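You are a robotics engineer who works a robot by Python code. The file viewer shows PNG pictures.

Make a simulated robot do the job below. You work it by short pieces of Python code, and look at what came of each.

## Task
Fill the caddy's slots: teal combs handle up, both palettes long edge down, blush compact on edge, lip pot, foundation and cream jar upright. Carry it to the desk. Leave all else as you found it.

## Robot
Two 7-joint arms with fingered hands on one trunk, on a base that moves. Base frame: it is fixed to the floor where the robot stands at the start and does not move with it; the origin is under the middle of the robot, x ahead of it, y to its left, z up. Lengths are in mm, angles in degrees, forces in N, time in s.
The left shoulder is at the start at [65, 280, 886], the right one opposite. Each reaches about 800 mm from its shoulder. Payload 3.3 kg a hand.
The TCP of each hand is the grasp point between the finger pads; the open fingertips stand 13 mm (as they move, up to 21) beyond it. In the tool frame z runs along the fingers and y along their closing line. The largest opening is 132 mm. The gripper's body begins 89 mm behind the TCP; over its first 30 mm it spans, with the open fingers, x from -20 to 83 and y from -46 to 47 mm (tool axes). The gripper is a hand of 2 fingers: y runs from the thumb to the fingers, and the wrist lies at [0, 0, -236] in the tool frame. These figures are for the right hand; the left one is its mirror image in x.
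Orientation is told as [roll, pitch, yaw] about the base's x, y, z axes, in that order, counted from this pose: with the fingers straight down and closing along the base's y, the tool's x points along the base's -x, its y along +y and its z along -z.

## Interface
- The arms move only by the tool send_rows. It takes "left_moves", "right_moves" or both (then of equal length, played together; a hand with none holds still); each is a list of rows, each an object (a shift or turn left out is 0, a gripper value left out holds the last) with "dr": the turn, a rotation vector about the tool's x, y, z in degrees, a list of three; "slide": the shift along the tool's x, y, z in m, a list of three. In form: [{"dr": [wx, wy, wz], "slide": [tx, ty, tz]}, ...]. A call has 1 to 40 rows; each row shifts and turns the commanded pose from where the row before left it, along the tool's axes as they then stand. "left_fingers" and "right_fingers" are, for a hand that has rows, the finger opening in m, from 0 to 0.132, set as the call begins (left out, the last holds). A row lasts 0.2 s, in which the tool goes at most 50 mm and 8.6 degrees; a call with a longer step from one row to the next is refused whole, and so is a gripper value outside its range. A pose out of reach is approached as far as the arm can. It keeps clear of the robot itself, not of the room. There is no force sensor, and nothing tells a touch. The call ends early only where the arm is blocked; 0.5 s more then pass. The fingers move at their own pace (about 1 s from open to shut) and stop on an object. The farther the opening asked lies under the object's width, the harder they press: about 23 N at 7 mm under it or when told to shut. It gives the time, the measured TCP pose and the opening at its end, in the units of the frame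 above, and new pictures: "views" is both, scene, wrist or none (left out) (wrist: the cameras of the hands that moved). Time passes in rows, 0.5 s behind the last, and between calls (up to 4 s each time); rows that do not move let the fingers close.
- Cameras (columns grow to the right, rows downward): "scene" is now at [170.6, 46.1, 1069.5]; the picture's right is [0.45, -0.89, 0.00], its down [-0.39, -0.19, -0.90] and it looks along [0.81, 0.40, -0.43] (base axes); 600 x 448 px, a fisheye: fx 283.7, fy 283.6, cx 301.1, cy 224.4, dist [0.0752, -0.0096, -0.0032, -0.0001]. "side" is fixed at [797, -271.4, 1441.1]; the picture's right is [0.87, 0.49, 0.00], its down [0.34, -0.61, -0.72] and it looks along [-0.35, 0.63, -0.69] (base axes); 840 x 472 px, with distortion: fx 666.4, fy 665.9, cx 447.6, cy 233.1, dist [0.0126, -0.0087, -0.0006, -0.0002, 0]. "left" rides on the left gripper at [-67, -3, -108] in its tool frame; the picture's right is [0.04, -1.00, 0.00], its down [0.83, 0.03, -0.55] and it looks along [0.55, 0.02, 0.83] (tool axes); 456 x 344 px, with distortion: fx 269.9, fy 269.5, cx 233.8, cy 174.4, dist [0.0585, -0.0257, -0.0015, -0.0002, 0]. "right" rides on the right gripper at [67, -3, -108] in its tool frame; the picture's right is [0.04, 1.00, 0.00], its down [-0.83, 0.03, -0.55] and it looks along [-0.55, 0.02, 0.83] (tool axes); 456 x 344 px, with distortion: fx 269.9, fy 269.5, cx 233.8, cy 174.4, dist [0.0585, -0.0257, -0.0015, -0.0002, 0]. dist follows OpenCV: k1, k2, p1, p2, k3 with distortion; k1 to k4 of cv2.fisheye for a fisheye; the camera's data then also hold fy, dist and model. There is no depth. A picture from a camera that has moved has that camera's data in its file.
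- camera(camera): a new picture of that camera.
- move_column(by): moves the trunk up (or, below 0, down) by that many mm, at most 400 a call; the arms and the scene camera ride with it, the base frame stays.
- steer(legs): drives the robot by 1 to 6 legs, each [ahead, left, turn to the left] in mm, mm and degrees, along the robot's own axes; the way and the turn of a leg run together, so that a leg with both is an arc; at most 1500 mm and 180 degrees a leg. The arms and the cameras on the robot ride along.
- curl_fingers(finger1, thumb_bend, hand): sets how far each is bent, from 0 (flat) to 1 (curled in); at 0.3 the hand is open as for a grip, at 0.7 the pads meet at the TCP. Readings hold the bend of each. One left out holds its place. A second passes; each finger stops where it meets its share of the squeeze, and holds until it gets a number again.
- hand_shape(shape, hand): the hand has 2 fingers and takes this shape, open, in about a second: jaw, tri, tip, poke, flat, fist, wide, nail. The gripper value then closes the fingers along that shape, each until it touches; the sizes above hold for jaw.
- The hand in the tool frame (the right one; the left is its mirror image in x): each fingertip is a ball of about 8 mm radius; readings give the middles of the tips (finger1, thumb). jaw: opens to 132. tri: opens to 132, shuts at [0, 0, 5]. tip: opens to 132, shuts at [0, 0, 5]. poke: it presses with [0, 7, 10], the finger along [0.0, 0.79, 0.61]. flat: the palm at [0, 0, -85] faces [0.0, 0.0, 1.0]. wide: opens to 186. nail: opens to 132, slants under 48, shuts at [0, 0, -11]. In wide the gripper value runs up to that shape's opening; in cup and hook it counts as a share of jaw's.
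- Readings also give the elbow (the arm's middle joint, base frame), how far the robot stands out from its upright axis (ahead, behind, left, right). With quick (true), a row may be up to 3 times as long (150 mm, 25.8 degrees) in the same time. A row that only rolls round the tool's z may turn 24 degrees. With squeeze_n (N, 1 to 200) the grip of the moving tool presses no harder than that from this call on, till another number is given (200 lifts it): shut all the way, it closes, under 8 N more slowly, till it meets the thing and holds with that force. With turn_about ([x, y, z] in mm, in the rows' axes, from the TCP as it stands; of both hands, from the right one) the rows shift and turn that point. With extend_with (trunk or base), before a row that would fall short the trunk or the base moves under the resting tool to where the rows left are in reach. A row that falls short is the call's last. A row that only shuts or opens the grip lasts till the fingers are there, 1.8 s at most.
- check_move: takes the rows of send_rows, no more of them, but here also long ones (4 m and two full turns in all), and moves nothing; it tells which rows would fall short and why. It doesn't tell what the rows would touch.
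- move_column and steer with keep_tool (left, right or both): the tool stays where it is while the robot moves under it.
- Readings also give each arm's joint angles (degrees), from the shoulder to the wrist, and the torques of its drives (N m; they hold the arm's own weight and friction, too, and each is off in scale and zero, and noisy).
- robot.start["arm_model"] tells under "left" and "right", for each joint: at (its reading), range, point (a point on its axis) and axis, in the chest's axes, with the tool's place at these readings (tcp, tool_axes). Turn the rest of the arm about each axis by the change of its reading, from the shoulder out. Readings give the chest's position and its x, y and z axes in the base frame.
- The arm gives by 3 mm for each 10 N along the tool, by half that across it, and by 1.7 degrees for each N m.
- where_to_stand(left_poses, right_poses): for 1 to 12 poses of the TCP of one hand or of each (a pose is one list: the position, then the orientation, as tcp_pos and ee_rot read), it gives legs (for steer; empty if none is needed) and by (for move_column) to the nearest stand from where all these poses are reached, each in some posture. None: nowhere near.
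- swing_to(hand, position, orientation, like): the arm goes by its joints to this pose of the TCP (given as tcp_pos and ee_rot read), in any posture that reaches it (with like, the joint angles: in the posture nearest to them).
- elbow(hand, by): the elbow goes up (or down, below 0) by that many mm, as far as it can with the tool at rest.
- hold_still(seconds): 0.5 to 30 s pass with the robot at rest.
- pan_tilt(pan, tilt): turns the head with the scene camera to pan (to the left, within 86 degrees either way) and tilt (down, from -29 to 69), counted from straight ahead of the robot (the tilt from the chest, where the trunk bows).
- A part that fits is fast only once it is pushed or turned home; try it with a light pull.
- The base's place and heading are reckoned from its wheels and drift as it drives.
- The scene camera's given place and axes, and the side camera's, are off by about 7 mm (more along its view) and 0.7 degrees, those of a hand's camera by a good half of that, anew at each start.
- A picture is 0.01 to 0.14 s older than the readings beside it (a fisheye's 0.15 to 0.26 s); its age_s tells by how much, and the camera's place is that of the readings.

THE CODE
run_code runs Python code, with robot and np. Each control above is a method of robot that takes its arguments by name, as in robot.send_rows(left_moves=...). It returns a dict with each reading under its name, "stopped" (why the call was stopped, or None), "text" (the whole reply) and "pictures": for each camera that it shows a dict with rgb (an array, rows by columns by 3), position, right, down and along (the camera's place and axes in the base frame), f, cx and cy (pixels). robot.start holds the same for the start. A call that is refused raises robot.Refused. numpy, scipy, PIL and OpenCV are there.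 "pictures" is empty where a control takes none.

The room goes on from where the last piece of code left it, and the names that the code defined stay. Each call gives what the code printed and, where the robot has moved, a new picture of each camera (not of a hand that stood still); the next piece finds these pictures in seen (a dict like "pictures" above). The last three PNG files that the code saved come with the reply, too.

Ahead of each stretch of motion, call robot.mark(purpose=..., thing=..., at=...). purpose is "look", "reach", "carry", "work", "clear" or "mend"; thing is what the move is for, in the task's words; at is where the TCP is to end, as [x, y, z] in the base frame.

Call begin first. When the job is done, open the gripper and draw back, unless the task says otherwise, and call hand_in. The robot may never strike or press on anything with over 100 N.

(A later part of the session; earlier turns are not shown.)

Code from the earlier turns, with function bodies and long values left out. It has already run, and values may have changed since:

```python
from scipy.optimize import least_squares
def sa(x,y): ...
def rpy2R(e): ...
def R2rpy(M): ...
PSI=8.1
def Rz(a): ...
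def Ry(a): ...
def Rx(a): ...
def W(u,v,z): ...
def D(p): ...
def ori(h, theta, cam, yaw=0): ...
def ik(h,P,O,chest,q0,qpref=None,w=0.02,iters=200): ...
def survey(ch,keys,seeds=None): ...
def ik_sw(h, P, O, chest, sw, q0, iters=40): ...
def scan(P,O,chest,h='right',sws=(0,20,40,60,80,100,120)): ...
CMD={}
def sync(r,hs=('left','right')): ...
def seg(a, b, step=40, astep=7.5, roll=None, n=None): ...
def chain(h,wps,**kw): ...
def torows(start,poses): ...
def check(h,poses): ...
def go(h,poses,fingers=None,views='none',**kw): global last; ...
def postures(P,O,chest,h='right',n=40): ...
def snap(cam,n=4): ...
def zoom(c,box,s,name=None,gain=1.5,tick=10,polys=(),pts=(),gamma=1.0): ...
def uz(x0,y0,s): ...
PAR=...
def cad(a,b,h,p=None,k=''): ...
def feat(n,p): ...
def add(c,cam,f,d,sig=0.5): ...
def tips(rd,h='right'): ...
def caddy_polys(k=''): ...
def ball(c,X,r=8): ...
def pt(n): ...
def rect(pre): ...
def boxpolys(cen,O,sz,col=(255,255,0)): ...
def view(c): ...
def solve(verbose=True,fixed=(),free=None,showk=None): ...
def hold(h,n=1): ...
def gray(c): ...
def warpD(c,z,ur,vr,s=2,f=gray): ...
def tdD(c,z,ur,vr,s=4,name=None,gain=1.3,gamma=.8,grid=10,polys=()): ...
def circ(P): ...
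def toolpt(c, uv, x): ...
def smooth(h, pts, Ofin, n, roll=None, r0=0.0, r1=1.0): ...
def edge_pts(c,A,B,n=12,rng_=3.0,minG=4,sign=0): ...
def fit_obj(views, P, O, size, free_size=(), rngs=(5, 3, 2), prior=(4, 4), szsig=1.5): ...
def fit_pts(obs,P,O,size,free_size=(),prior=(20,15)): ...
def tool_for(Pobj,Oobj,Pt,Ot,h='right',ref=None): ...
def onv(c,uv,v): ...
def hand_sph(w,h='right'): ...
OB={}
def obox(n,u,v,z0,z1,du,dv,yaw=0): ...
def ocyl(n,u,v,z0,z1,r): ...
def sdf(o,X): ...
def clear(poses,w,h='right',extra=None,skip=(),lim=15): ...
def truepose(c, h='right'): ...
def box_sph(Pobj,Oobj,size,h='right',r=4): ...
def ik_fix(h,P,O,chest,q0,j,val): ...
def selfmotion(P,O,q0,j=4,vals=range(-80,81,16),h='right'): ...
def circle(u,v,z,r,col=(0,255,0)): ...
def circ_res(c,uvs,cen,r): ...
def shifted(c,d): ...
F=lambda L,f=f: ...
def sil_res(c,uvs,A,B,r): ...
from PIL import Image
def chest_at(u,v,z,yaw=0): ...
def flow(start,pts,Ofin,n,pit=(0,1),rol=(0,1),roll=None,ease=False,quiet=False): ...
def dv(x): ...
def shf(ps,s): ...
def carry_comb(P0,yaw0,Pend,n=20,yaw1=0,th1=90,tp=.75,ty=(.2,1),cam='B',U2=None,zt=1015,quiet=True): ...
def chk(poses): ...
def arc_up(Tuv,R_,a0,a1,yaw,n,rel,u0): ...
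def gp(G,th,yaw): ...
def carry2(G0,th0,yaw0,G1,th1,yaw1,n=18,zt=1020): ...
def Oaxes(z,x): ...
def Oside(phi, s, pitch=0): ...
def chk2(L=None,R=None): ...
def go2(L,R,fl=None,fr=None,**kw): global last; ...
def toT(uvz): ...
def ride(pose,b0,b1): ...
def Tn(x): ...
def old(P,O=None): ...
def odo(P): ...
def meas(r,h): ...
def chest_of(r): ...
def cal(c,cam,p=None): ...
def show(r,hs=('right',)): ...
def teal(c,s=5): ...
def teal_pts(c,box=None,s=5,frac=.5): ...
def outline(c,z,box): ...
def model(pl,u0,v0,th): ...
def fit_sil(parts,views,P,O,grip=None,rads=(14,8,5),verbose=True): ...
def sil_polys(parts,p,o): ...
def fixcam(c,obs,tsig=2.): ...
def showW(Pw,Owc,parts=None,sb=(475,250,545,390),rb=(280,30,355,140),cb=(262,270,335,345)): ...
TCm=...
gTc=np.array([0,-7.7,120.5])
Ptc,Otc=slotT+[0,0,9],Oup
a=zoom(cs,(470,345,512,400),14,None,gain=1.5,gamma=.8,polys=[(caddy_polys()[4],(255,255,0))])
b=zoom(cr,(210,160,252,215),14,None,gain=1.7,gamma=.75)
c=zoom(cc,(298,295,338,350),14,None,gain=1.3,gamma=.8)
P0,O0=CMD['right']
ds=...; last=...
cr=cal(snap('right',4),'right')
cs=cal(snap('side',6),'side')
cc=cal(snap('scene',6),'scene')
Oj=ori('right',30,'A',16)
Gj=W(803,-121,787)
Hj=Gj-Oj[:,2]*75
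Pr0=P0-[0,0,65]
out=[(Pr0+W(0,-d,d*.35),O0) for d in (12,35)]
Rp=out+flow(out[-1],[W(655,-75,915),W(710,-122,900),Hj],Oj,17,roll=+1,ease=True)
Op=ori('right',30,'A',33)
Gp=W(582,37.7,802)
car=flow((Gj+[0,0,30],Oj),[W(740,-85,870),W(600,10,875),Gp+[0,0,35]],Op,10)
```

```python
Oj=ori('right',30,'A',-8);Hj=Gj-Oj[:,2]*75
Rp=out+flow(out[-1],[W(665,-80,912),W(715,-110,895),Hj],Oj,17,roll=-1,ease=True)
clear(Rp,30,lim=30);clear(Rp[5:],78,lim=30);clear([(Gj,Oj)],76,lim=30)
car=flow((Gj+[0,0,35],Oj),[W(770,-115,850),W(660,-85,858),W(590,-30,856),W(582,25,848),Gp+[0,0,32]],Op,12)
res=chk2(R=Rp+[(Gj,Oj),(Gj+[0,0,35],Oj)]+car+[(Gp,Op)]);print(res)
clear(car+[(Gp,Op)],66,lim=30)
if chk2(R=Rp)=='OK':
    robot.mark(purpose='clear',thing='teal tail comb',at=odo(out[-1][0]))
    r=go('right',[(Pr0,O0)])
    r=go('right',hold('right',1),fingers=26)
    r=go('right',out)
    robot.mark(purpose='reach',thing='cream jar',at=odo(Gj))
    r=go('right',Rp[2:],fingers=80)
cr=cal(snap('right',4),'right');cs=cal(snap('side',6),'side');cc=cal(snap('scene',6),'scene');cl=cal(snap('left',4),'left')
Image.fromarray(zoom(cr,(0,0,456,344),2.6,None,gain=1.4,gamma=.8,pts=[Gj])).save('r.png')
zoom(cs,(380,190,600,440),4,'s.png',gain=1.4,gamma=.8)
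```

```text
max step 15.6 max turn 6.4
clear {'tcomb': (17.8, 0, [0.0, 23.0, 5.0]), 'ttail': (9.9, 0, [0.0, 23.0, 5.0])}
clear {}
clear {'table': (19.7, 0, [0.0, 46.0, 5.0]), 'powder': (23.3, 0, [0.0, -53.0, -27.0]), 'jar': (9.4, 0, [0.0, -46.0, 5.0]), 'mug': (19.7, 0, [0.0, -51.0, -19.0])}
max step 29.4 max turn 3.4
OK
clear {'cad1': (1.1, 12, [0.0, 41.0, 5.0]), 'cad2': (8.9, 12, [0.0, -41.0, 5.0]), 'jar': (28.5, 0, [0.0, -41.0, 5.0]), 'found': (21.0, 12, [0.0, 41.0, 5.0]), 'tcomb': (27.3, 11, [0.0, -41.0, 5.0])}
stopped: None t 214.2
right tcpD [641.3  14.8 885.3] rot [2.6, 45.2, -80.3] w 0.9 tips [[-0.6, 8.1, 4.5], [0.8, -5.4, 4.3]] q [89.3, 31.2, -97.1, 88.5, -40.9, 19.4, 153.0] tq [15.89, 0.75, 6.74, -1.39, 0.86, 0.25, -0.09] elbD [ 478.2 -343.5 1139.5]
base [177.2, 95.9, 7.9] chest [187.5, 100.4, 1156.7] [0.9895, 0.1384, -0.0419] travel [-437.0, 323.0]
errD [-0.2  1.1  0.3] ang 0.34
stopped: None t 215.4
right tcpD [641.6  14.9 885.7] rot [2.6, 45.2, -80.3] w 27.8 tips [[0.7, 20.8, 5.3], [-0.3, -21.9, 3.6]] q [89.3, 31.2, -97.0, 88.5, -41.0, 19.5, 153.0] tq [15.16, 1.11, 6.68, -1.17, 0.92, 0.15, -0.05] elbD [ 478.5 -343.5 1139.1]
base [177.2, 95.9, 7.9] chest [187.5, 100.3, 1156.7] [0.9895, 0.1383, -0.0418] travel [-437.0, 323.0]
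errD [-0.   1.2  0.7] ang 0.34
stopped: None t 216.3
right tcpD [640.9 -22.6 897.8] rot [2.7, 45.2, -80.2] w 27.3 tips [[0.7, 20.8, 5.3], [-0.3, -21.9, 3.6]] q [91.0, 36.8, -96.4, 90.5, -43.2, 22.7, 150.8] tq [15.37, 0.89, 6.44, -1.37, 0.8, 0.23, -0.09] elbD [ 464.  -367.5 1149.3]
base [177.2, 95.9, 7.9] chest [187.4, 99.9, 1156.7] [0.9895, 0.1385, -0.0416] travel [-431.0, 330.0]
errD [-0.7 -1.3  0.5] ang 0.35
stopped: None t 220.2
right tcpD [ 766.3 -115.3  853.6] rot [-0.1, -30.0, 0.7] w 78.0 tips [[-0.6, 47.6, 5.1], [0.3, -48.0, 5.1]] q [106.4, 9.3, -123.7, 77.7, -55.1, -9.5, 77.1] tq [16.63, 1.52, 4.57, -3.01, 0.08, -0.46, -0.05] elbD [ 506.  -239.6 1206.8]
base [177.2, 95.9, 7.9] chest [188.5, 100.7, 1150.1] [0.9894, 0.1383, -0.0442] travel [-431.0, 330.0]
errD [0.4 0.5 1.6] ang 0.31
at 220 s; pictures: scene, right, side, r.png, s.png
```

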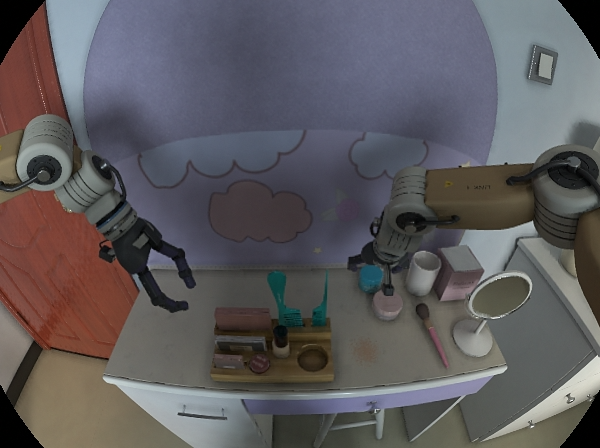

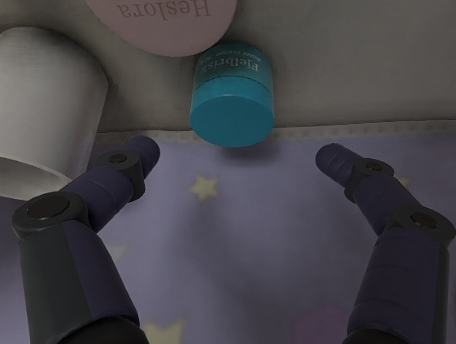

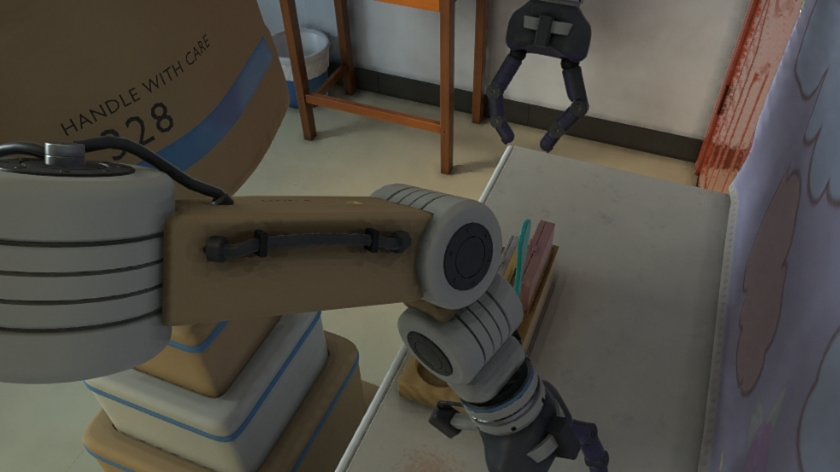

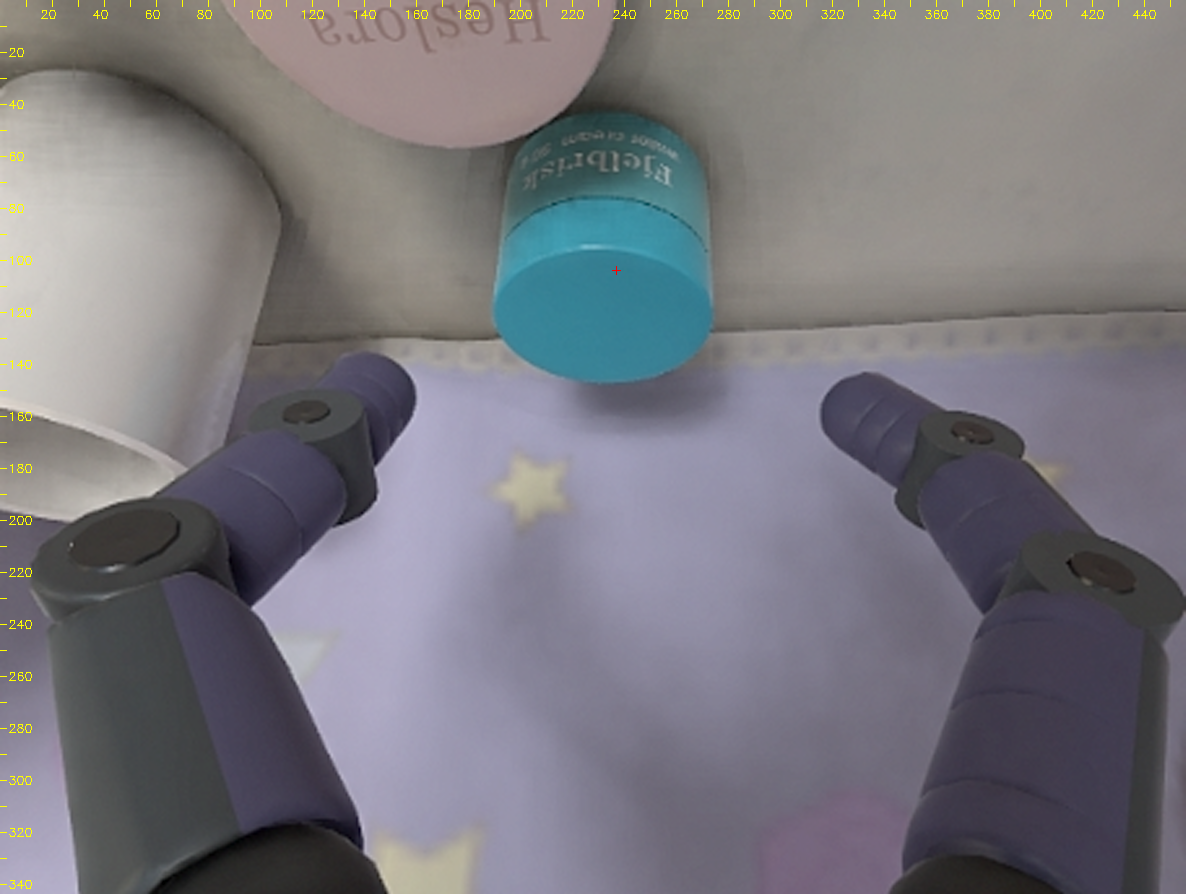

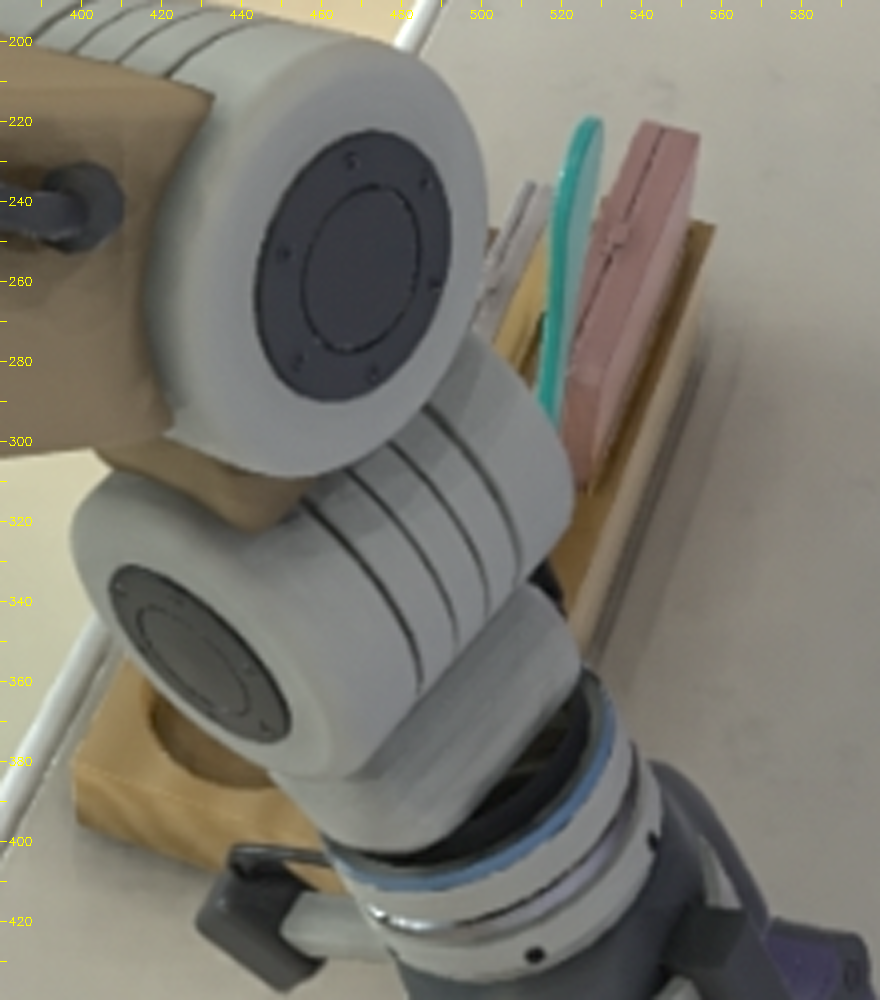

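```python
f_=uz(0,0,2.6)
top=np.array([f_(*p) for p in [(494,312),(713,318),(605,246),(607,382),(540,260),(670,262),(540,367),(675,368)]])
seam=np.array([f_(*p) for p in [(605,197),(550,206),(670,212)]]);base=np.array([f_(*p) for p in [(612,111),(660,120),(690,150)]])
def res(x):
    u,v,rr,zt,zs=x
    return np.r_[circ_res(cr,top,W(u,v,zt),rr-.4),circ_res(cr,seam,W(u,v,zs),rr),circ_res(cr,base,W(u,v,755.7),rr-1)]
o=least_squares(res,[803,-121,28,802,788]);print(o.x,o.fun.round(1));JU,JV,JR,JT,JS=o.x
mb=np.array([f_(*p) for p in [(70,68),(180,105),(278,210)]]);mr=np.array([f_(*p) for p in [(0,405),(100,430),(190,472),(0,510),(60,521)]])
o2=least_squares(lambda x:np.r_[circ_res(cr,mb,W(x[0],x[1],755.5),x[2]),circ_res(cr,mr,W(x[0],x[1],x[3]),x[2]),sil_res(cr,[f_(250,350)],W(x[0],x[1],755),W(x[0],x[1],850),x[2])],[815,-235,40,855]);print(o2.x,o2.fun.round(1))
pt=np.array([f_(*p) for p in [(240,5),(330,105),(450,148),(560,115),(612,30)]])
o3=least_squares(lambda x:circ_res(cr,pt,W(x[0],x[1],793),x[2]),[721,-145,35]);print(o3.x)
ocyl('mug',o2.x[0],o2.x[1],755,o2.x[3],o2.x[2]);ocyl('jar',JU,JV,755,JT,JR);ocyl('powder',o3.x[0],o3.x[1],755,795,o3.x[2])
zoom(cr,(170,25,295,160),8,'r.png',gain=1.5,gamma=.8,polys=[[W(JU+JR*np.cos(t),JV+JR*np.sin(t),z) for t in np.linspace(0,6.3,50)] for z in(755,JS,JT)])
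zoom(cc,(255,255,400,390),8,'c.png',gain=1.3,gamma=.8)
```

```text
[ 806.2 -124.3   30.   802.9  787.3] [ 0.3 -0.   0.4  0.  -0.7  0.3 -0.1  0.1 -0.2 -0.1  0.3 -0.3  0.9 -0.9]
[ 795.7 -265.7   39.5  849.5] [-0.1  0.8 -1.3 -1.3  0.4  1.8  0.2  0.4 -0.4]
[ 722.  -147.8   33.9]
at 220 s; pictures: r.png, c.png
```

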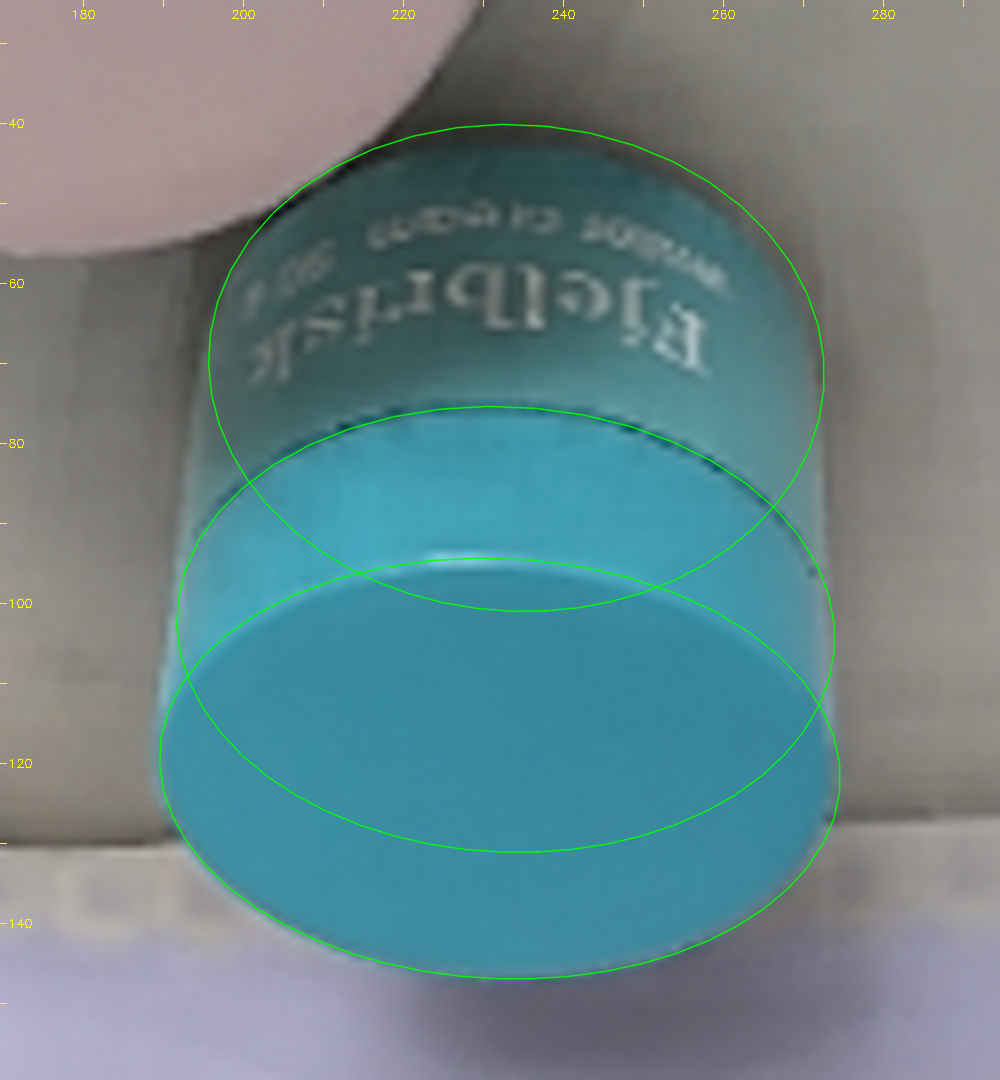

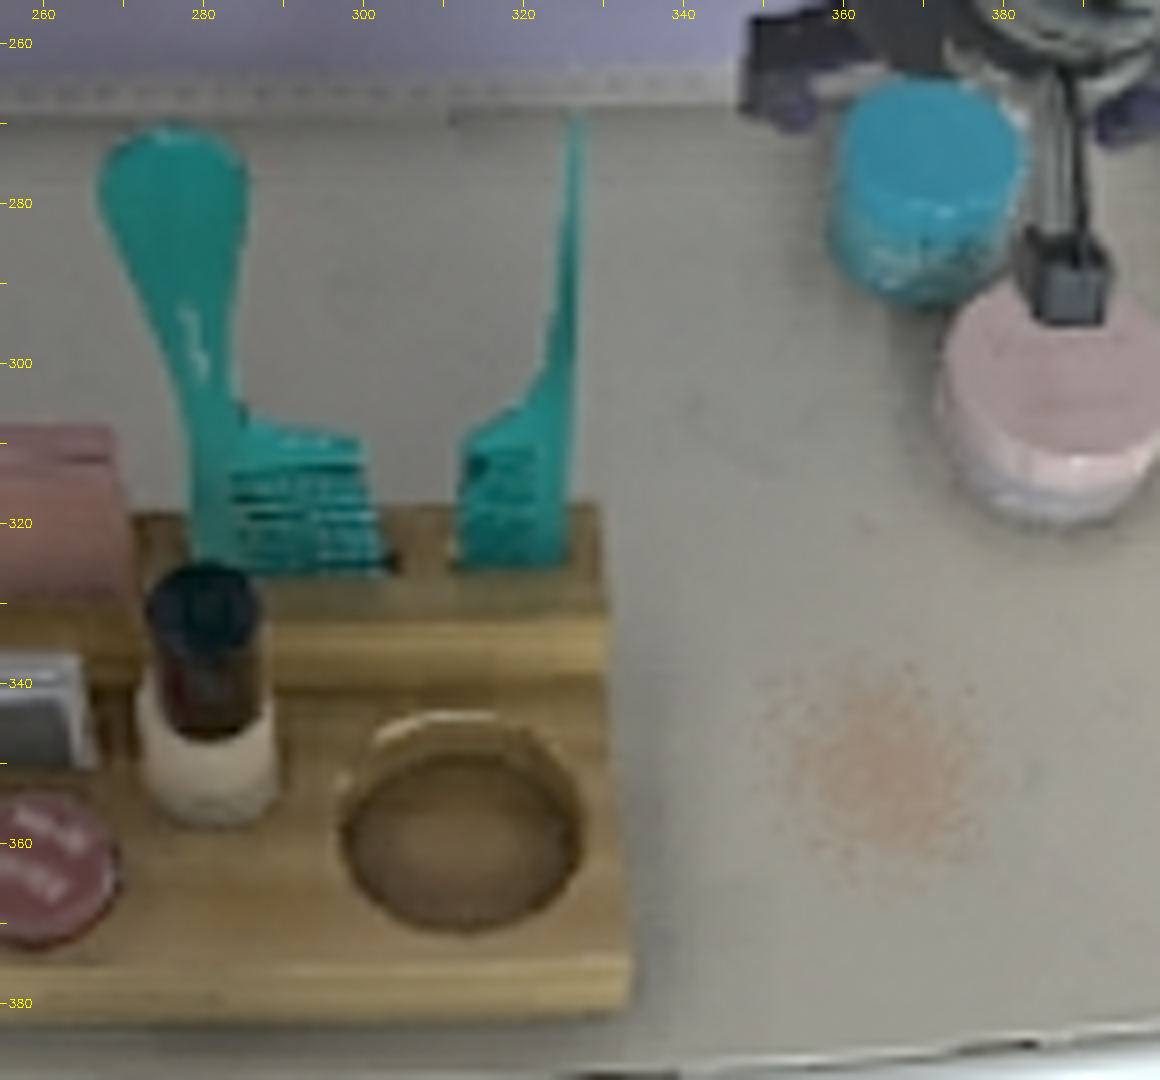

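```python
Gb=W(805.3,-124,783);Gj=Gb-Oj[:,2]*5
ps=[(Gj-Oj[:,2]*d,Oj) for d in (58,40,24,11,3,0)]
clear(ps,78,lim=20)
r=go('right',ps)
cr=cal(snap('right',3),'right');print([D(t).round(1) for t in tips(last)])
zoom(cr,(100,50,380,290),4,'r.png',gain=1.5,gamma=.8,pts=tips(last),polys=[[W(JU+JR*np.cos(t),JV+JR*np.sin(t),z) for t in np.linspace(0,6.3,50)] for z in(755,JS,JT)])
```

```text
clear {'jar': (9.1, 5, [0.0, -47.0, 5.0])}
stopped: None t 221.7
right tcpD [ 804.5 -123.1  787.8] rot [0.0, -30.0, 0.8] w 78.0 tips [[-0.6, 47.6, 5.1], [0.3, -48.0, 5.1]] q [94.3, 5.2, -123.5, 56.6, -48.8, -8.0, 64.3] tq [17.87, 0.94, 4.0, -2.81, 0.33, -0.45, -0.03] elbD [ 508.2 -219.9 1140.6]
base [177.2, 95.9, 7.9] chest [189.1, 101.7, 1145.0] [0.9893, 0.1383, -0.046] travel [-431.0, 330.0]
errD [1.7 0.6 0.5] ang 0.45
[array([813.8, -76.3, 783.7]), array([ 800.5, -170.9,  783.2])]
at 222 s; pictures: scene, right, side, r.png
```

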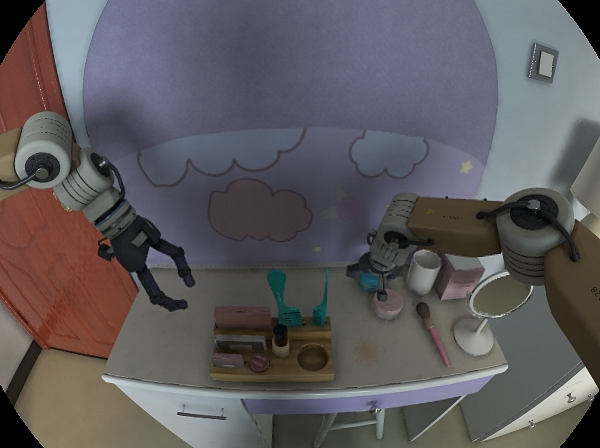

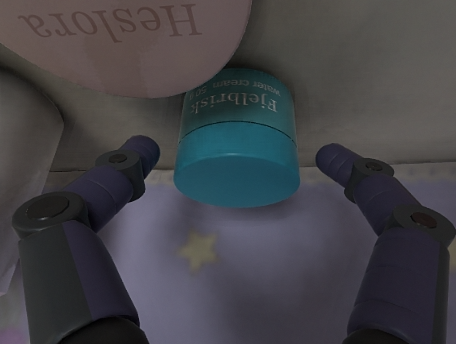

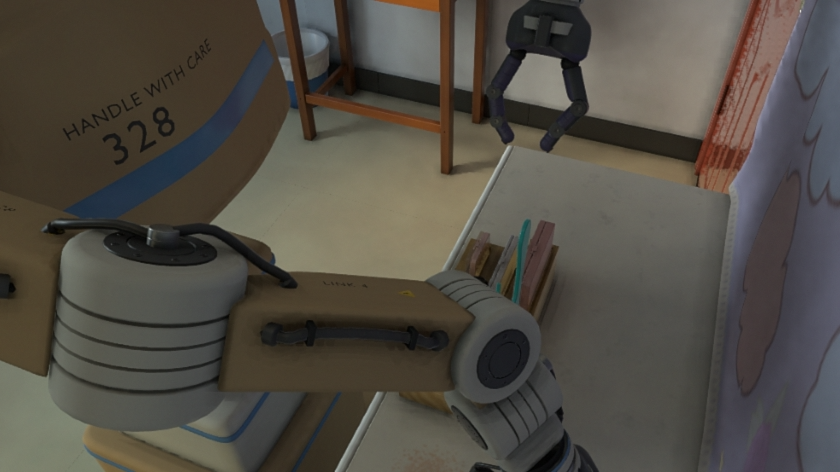

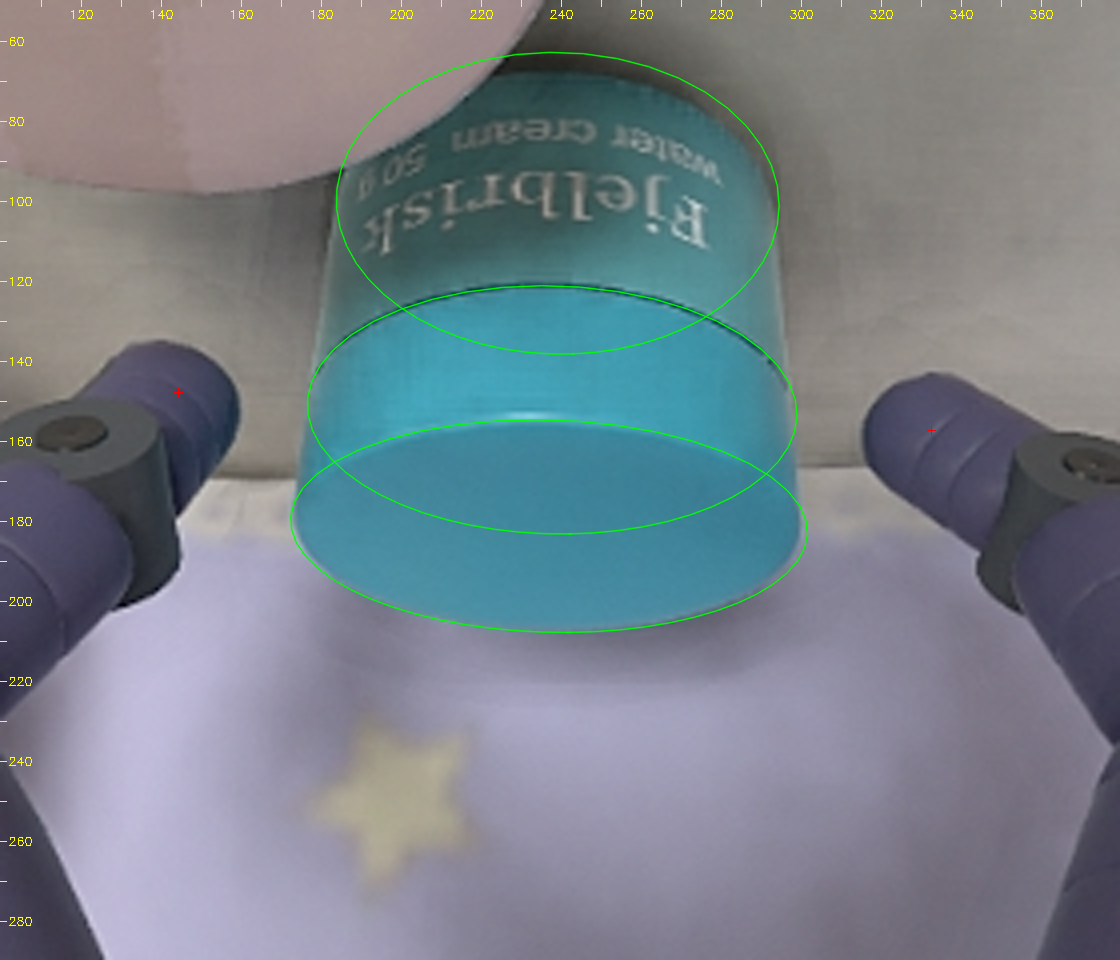

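```python
Gj2=Gj+W(-0.5,0,-1.3)
r=go('right',[(Gj2,Oj)]+[(Gj2,Oj)],fingers=0)
r=go('right',hold('right',1))
cr0=cal(snap('right',3),'right');rd_j=last;cmd_j=CMD['right']
if 52<r['right_gripper_width']<63:
    robot.mark(purpose='carry',thing='cream jar',at=odo(W(582,37.7,800)))
    r=go('right',[(Gj2+[0,0,d],Oj) for d in (4,12,24,35)])
cr=cal(snap('right',3),'right')
Image.fromarray(np.hstack([zoom(c_,(130,50,345,230),4,None,gain=1.5,gamma=.8) for c_ in(cr0,cr)])).save('r.png')
```

```text
stopped: None t 222.6
right tcpD [ 804.  -121.6  786.5] rot [-0.1, -30.0, 0.8] w 60.7 tips [[-0.1, 39.6, 4.7], [0.3, -38.5, 6.2]] q [94.2, 5.4, -123.5, 57.1, -48.7, -8.4, 64.5] tq [17.33, 0.91, 4.06, -3.24, 0.25, -0.37, -0.06] elbD [ 506.5 -221.2 1139.8]
base [177.2, 95.9, 7.9] chest [189.1, 101.7, 1145.0] [0.9893, 0.1383, -0.046] travel [-427.0, 334.0]
errD [1.7 2.1 0.5] ang 0.41
stopped: None t 223.3
right tcpD [ 804.1 -121.6  786.1] rot [-0.1, -30.0, 0.8] w 53.2 tips [[-0.5, 34.9, 4.9], [-0.6, -33.9, 3.8]] q [94.2, 5.4, -123.5, 57.1, -48.7, -8.4, 64.5] tq [18.01, 1.16, 4.21, -3.01, 0.31, -0.51, -0.04] elbD [ 506.  -222.1 1138.3]
base [177.2, 95.9, 7.9] chest [189.3, 101.7, 1145.0] [0.9893, 0.1383, -0.0461] travel [-427.0, 334.0]
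errD [1.8 2.1 0.1] ang 0.41
stopped: None t 224.6
right tcpD [ 804.5 -122.5  822.6] rot [-0.1, -30.1, 0.6] w 53.2 tips [[-0.5, 34.9, 4.9], [-0.6, -33.9, 3.8]] q [98.6, 6.9, -121.1, 60.8, -52.7, -7.6, 65.2] tq [18.28, 0.93, 4.38, -3.42, 0.22, -0.45, -0.11] elbD [ 510.4 -227.3 1160.5]
base [177.2, 95.9, 7.9] chest [189.2, 101.7, 1145.0] [0.9893, 0.1383, -0.046] travel [-427.0, 334.0]
errD [2.2 1.1 1.6] ang 0.24
at 225 s; pictures: scene, right, side, r.png
```

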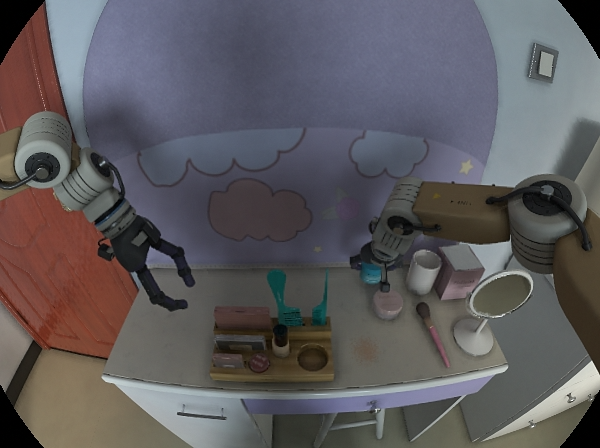

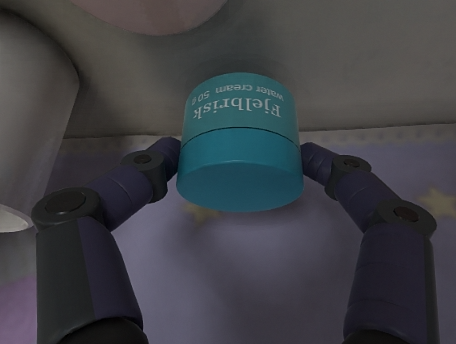

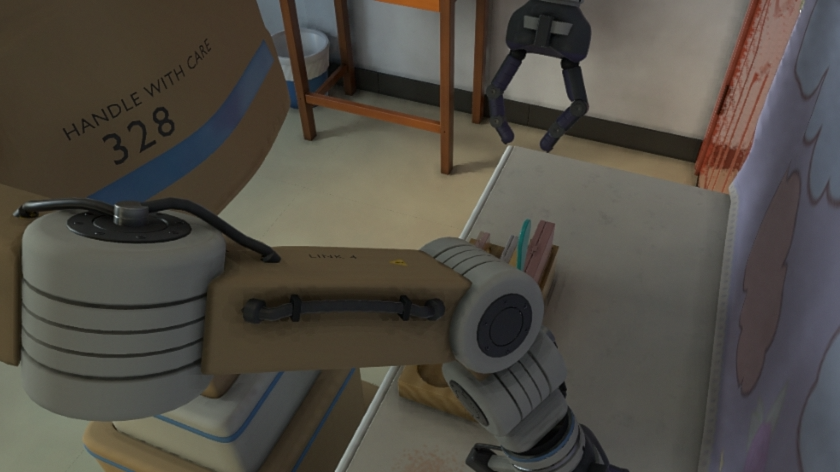

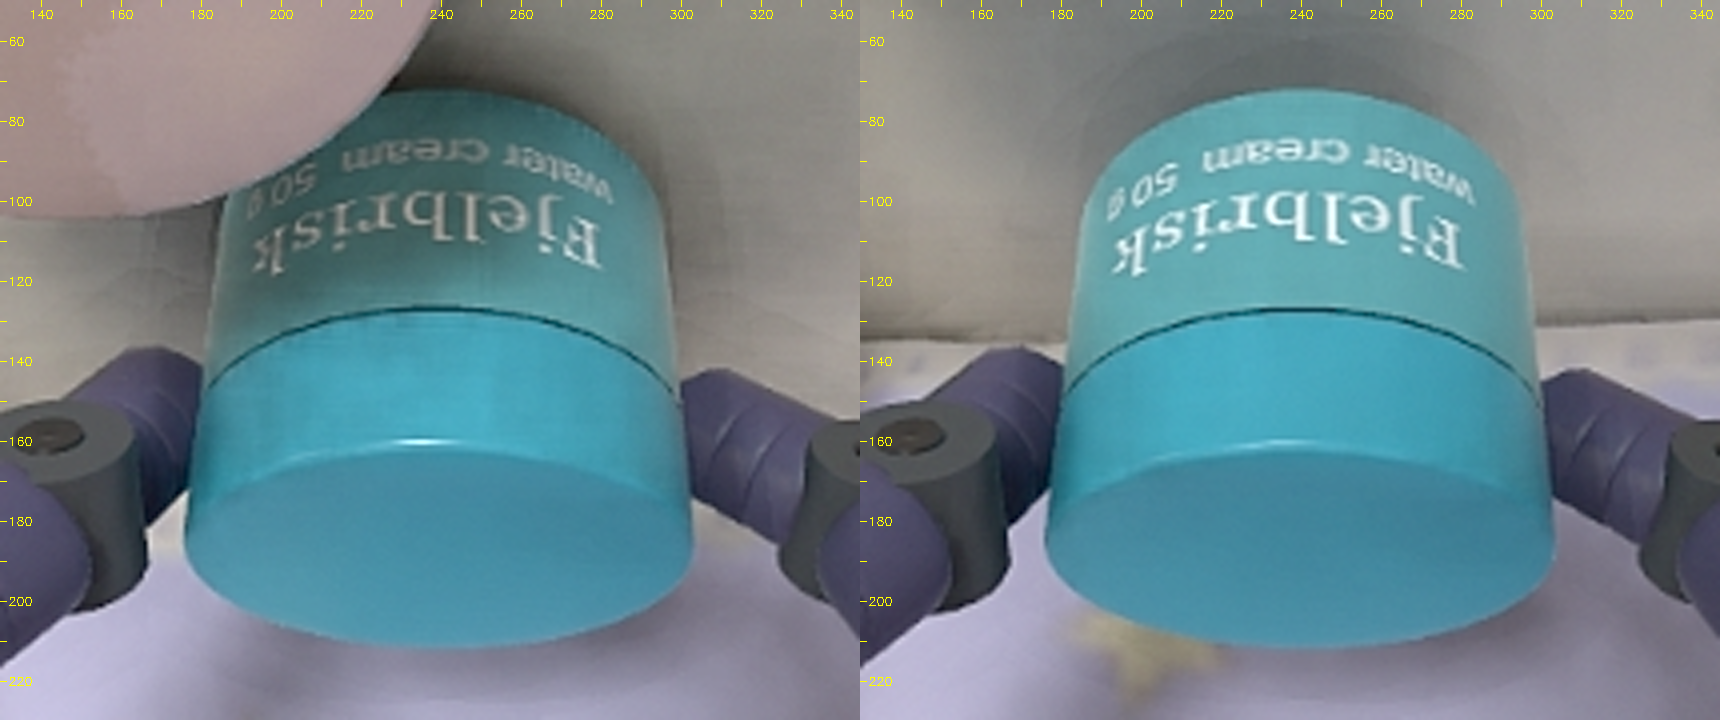

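```python
hole=cad(PAR['jar_a'],PAR['jar_b'],PAR['h1']);print(D(hole))
Pj=W(806.0,-123.5,790);Oj0=Rz(PSI)
jar_t=Oj.T@(Pj-CMD['right'][0]);print(jar_t)
Pt,Ot_=tool_for(Pj-W(1,1,0),Oj0,hole+[0,0,7],Rz(PSI+41),'right');print(D(Pt),R2rpy(Ot_))
car=flow(CMD['right'],[W(775,-115,852),W(665,-88,860),W(588,-35,858),Pt+W(0,-10,20),Pt],Ot_,16,ease=True)
js=np.array([(*(Oj.T@(Pj+W(26*np.cos(t),26*np.sin(t),z)-CMD['right'][0])),4) for t in np.linspace(0,6.3,16) for z in(4,43)])
OB.pop('jar',None);clear(car,54,extra=js,lim=30)
res=chk2(R=car+[(Pt-[0,0,28],Ot_)]);print(res)
if res=='OK': r=go('right',car)
cr=cal(snap('right',4),'right');cs=cal(snap('side',6),'side');cc=cal(snap('scene',6),'scene');cl=cal(snap('left',4),'left')
def jpol(P): return [[P+W(29.6*np.cos(t),29.6*np.sin(t),z) for t in np.linspace(0,6.3,50)] for z in(0,32.3,47.9)]
pl=jpol(hole+[0,0,7])+[(caddy_polys()[7],(255,255,0))]
zoom(cr,(130,10,345,230),5,'r.png',gain=1.5,gamma=.8,polys=pl)
zoom(cs,(390,290,510,420),8,'s.png',gain=1.4,gamma=.8,polys=pl)
zoom(cc,(275,305,355,390),10,'c.png',gain=1.3,gamma=.8,polys=pl)
```

```text
[582.1  37.7 788.7]
[12.4  0.7 28.7]
[579.5  36.6 826.7] [ -0.  -30.   41.1]
max step 28.8 max turn 2.6
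clear {'cad1': (7.1, 15, [-12.0, 4.0, 38.0]), 'cad2': (11.5, 15, [-7.0, -16.0, 35.0]), 'powder': (20.0, 0, [31.0, -8.0, 13.0]), 'found': (17.1, 15, [-9.0, 14.0, 36.0]), 'tcomb': (28.2, 12, [-31.0, -6.0, 4.0]), 'ttail': (26.7, 12, [-31.0, -6.0, 4.0])}
OK
stopped: None t 228.3
right tcpD [578.1  36.4 828.8] rot [0.0, -30.1, 41.5] w 53.1 tips [[-0.5, 34.9, 4.9], [-0.6, -33.9, 3.8]] q [104.8, 5.4, -114.7, 116.5, -55.2, -28.2, 73.0] tq [13.16, 1.64, 5.74, -1.61, 0.3, -0.57, -0.07] elbD [ 503.9 -218.9 1194.3]
base [177.2, 95.9, 7.9] chest [187.6, 101.9, 1140.3] [0.9893, 0.1383, -0.0466] travel [-427.0, 334.0]
errD [-1.4 -0.2  2.1] ang 0.18
at 228 s; pictures: scene, right, side, r.png, s.png, c.png
```

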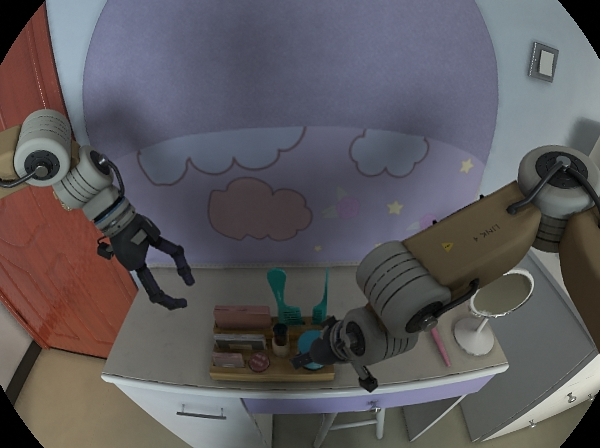

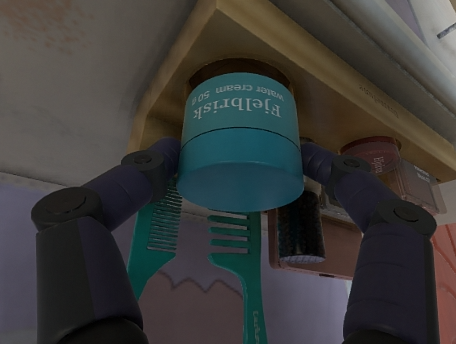

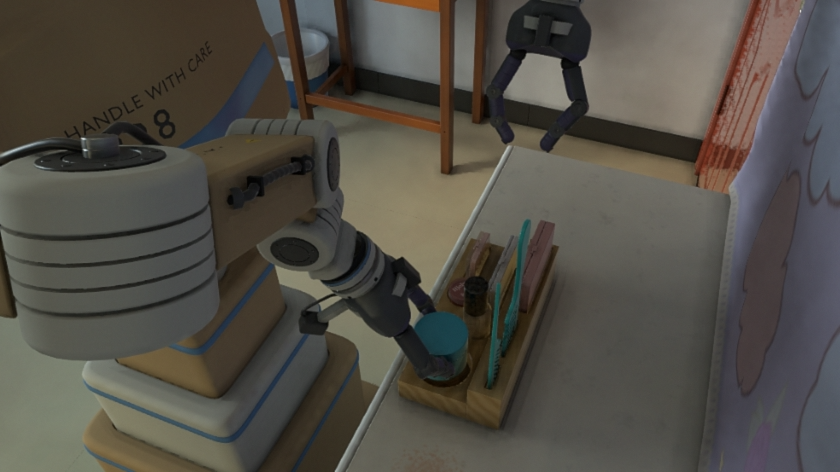

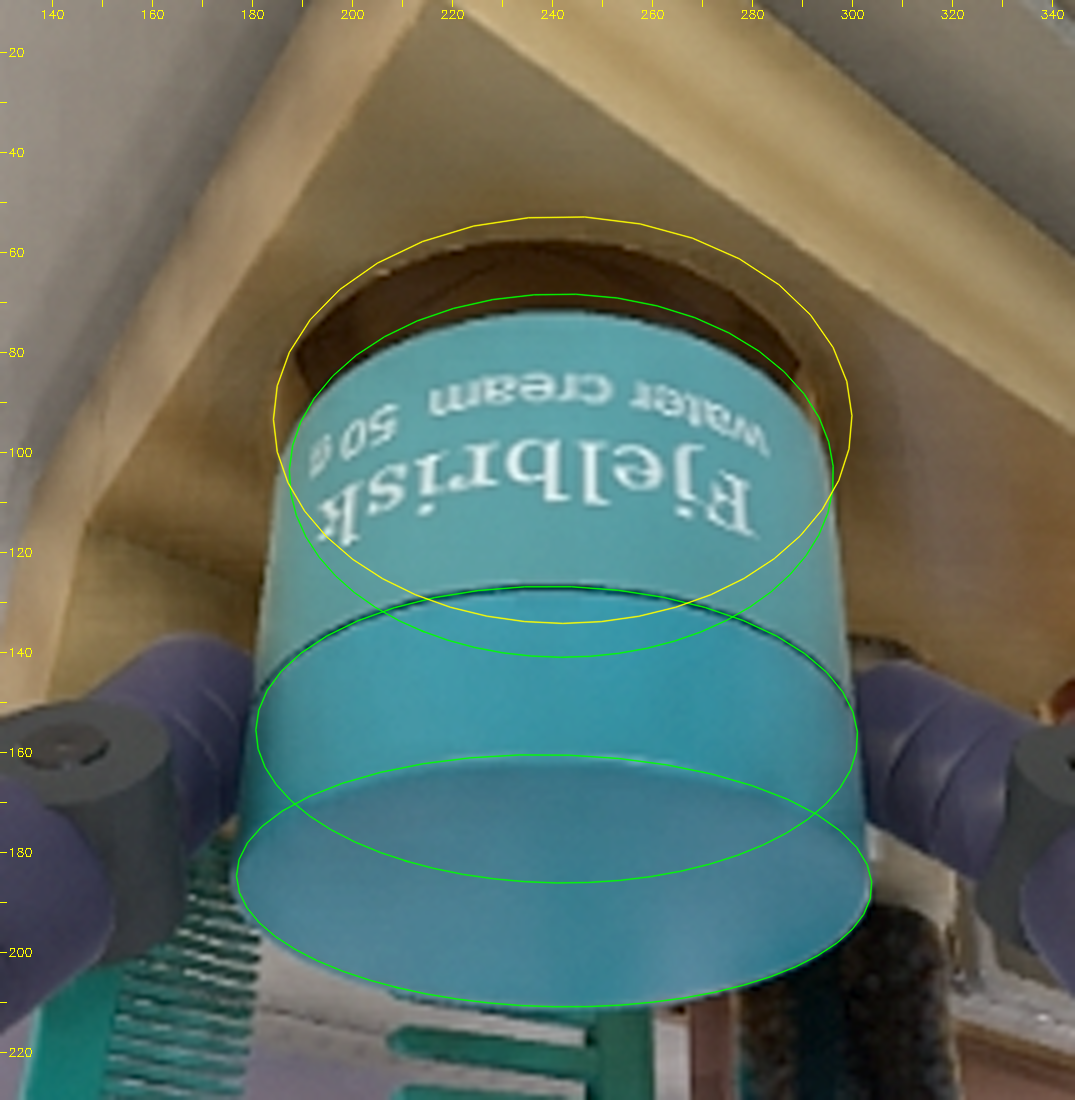

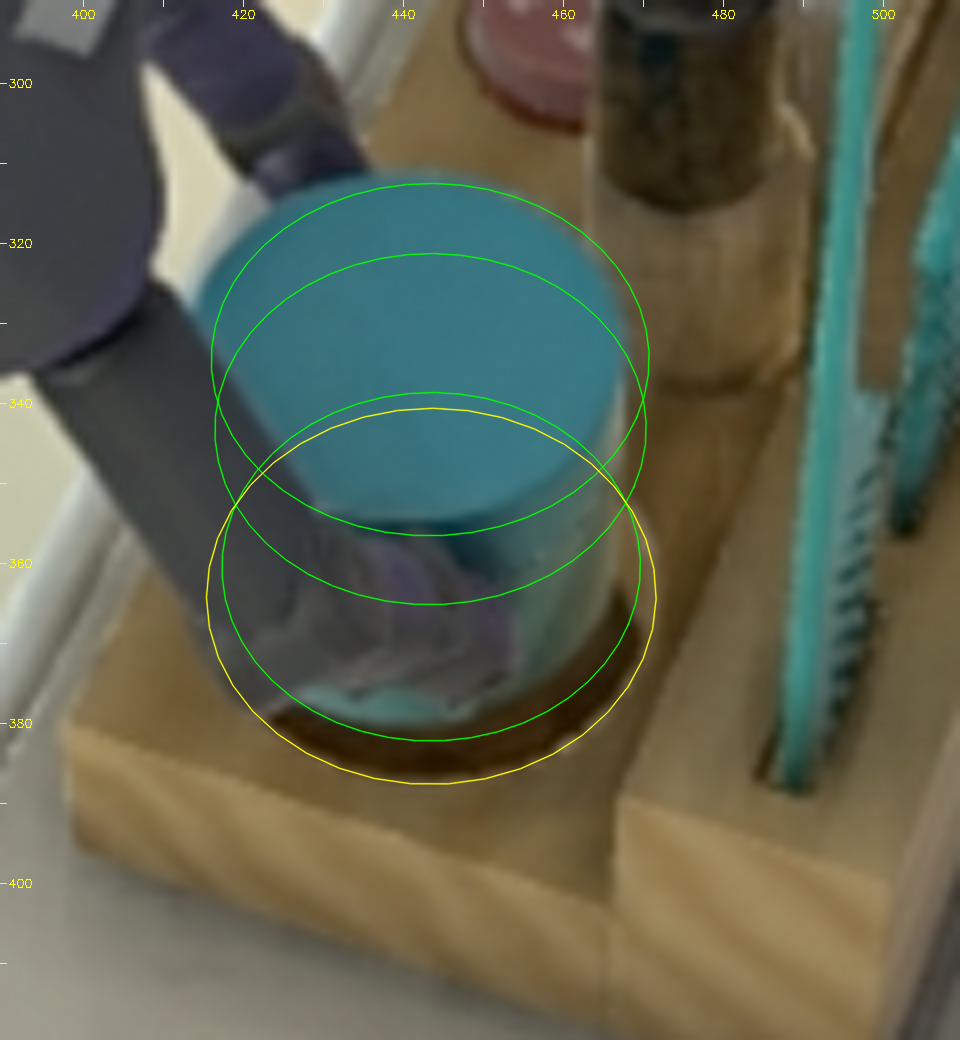

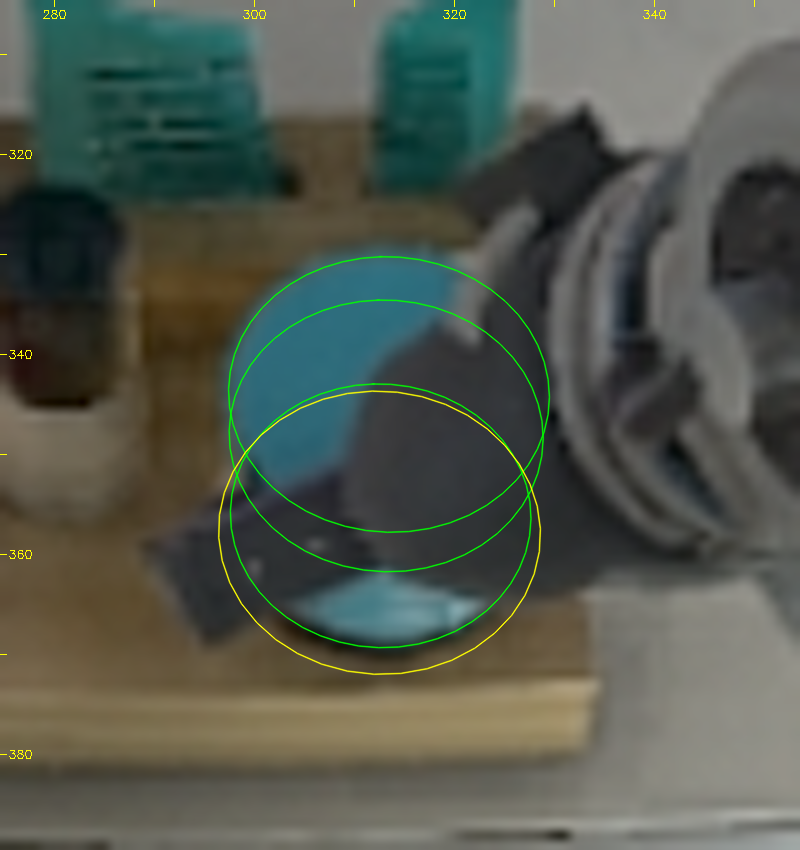

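```python
fs=uz(390,290,8);fr_=uz(130,10,5)
st=np.array([fs(*p) for p in [(420,170),(629,335),(430,521),(197,305),(560,218),(560,482),(290,200)]])
rh=np.array([fr_(*p) for p in [(540,240),(400,268),(297,350),(690,275),(798,362)]])
rt=np.array([fr_(*p) for p in [(236,880),(866,890),(560,1007),(555,758),(400,985),(720,982)]]);rs=np.array([fr_(*p) for p in [(550,587),(400,605),(720,617),(280,672)]])
def res(x):
    J=hole+W(x[0],x[1],x[2]);c_=shifted(cr,W(*x[3:6]))
    return np.r_[circ_res(cs,st,J+[0,0,47.6],29.3+x[6])/.4,circ_res(c_,rh,hole-[0,0,1.5],30.6+x[7])/.7,circ_res(c_,rt,J+[0,0,47.6],29.3+x[6])/.7,circ_res(c_,rs,J+[0,0,32.3],29.6+x[6])/.7,x[3:6]/2.5,x[6:]/.6]
o=least_squares(res,np.r_[0,0,7,0,0,0,0,0.]);print(o.x.round(2),o.fun.round(1))
```

```text
[-2.9  0.2  8.  -4.2 -0.5  1.5  0.4  0. ] [ 0.7 -0.2 -1.1  0.2  0.1  1.2  0.4 -0.2 -0.3  0.1 -0.9  1.2  0.2  0.1  0.7 -1.1 -0.4 -1.6  0.6  0.7 -0.4 -0.2 -1.7 -0.2  0.6  0.7  0. ]
at 228 s; pictures: none, as the robot has not moved
```

```python
P0,O0=CMD['right'];P0=P0+W(2.9,-0.2,0)
for ds in ([1,5,10,15],[20,24],[27],[29.5]):
    r=robot.send_rows(right_moves=torows(CMD['right'],[(P0-[0,0,d],O0) for d in ds]));last=r;CMD['right']=(P0-[0,0,ds[-1]],O0)
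    e=meas(r,'right')[0][2]-CMD['right'][0][2]
    print(ds[-1],'base z',796.7-ds[-1],'err',round(e,1),r['right_joint torques'],r['right_ee_rot'],r['stopped'])
    if e>3.4 or r['right_joint torques'][0]<11.3:break
cr=cal(snap('right',4),'right');cs=cal(snap('side',6),'side')
pl=jpol(hole+[0,0,8-ds[-1]])[1:]+[(caddy_polys()[7],(255,255,0))]
zoom(cr,(130,40,345,230),5,'r.png',gain=1.5,gamma=.8)
zoom(cs,(390,290,510,420),8,'s.png',gain=1.4,gamma=.8,polys=pl)
```

```text
15 base z 781.7 err 1.3 [13.74, 1.93, 5.63, -1.56, 0.12, -0.68, -0.06] [0.0, -30.0, 41.4] None
24 base z 772.7 err 2.8 [14.15, 2.14, 6.04, -1.17, 0.16, -0.47, -0.02] [0.1, -30.0, 41.4] None
27 base z 769.7 err 3.7 [12.38, 1.99, 5.02, -1.24, 0.03, -0.42, -0.06] [0.2, -30.0, 41.4] None
at 231 s; pictures: scene, right, side, r.png, s.png
```

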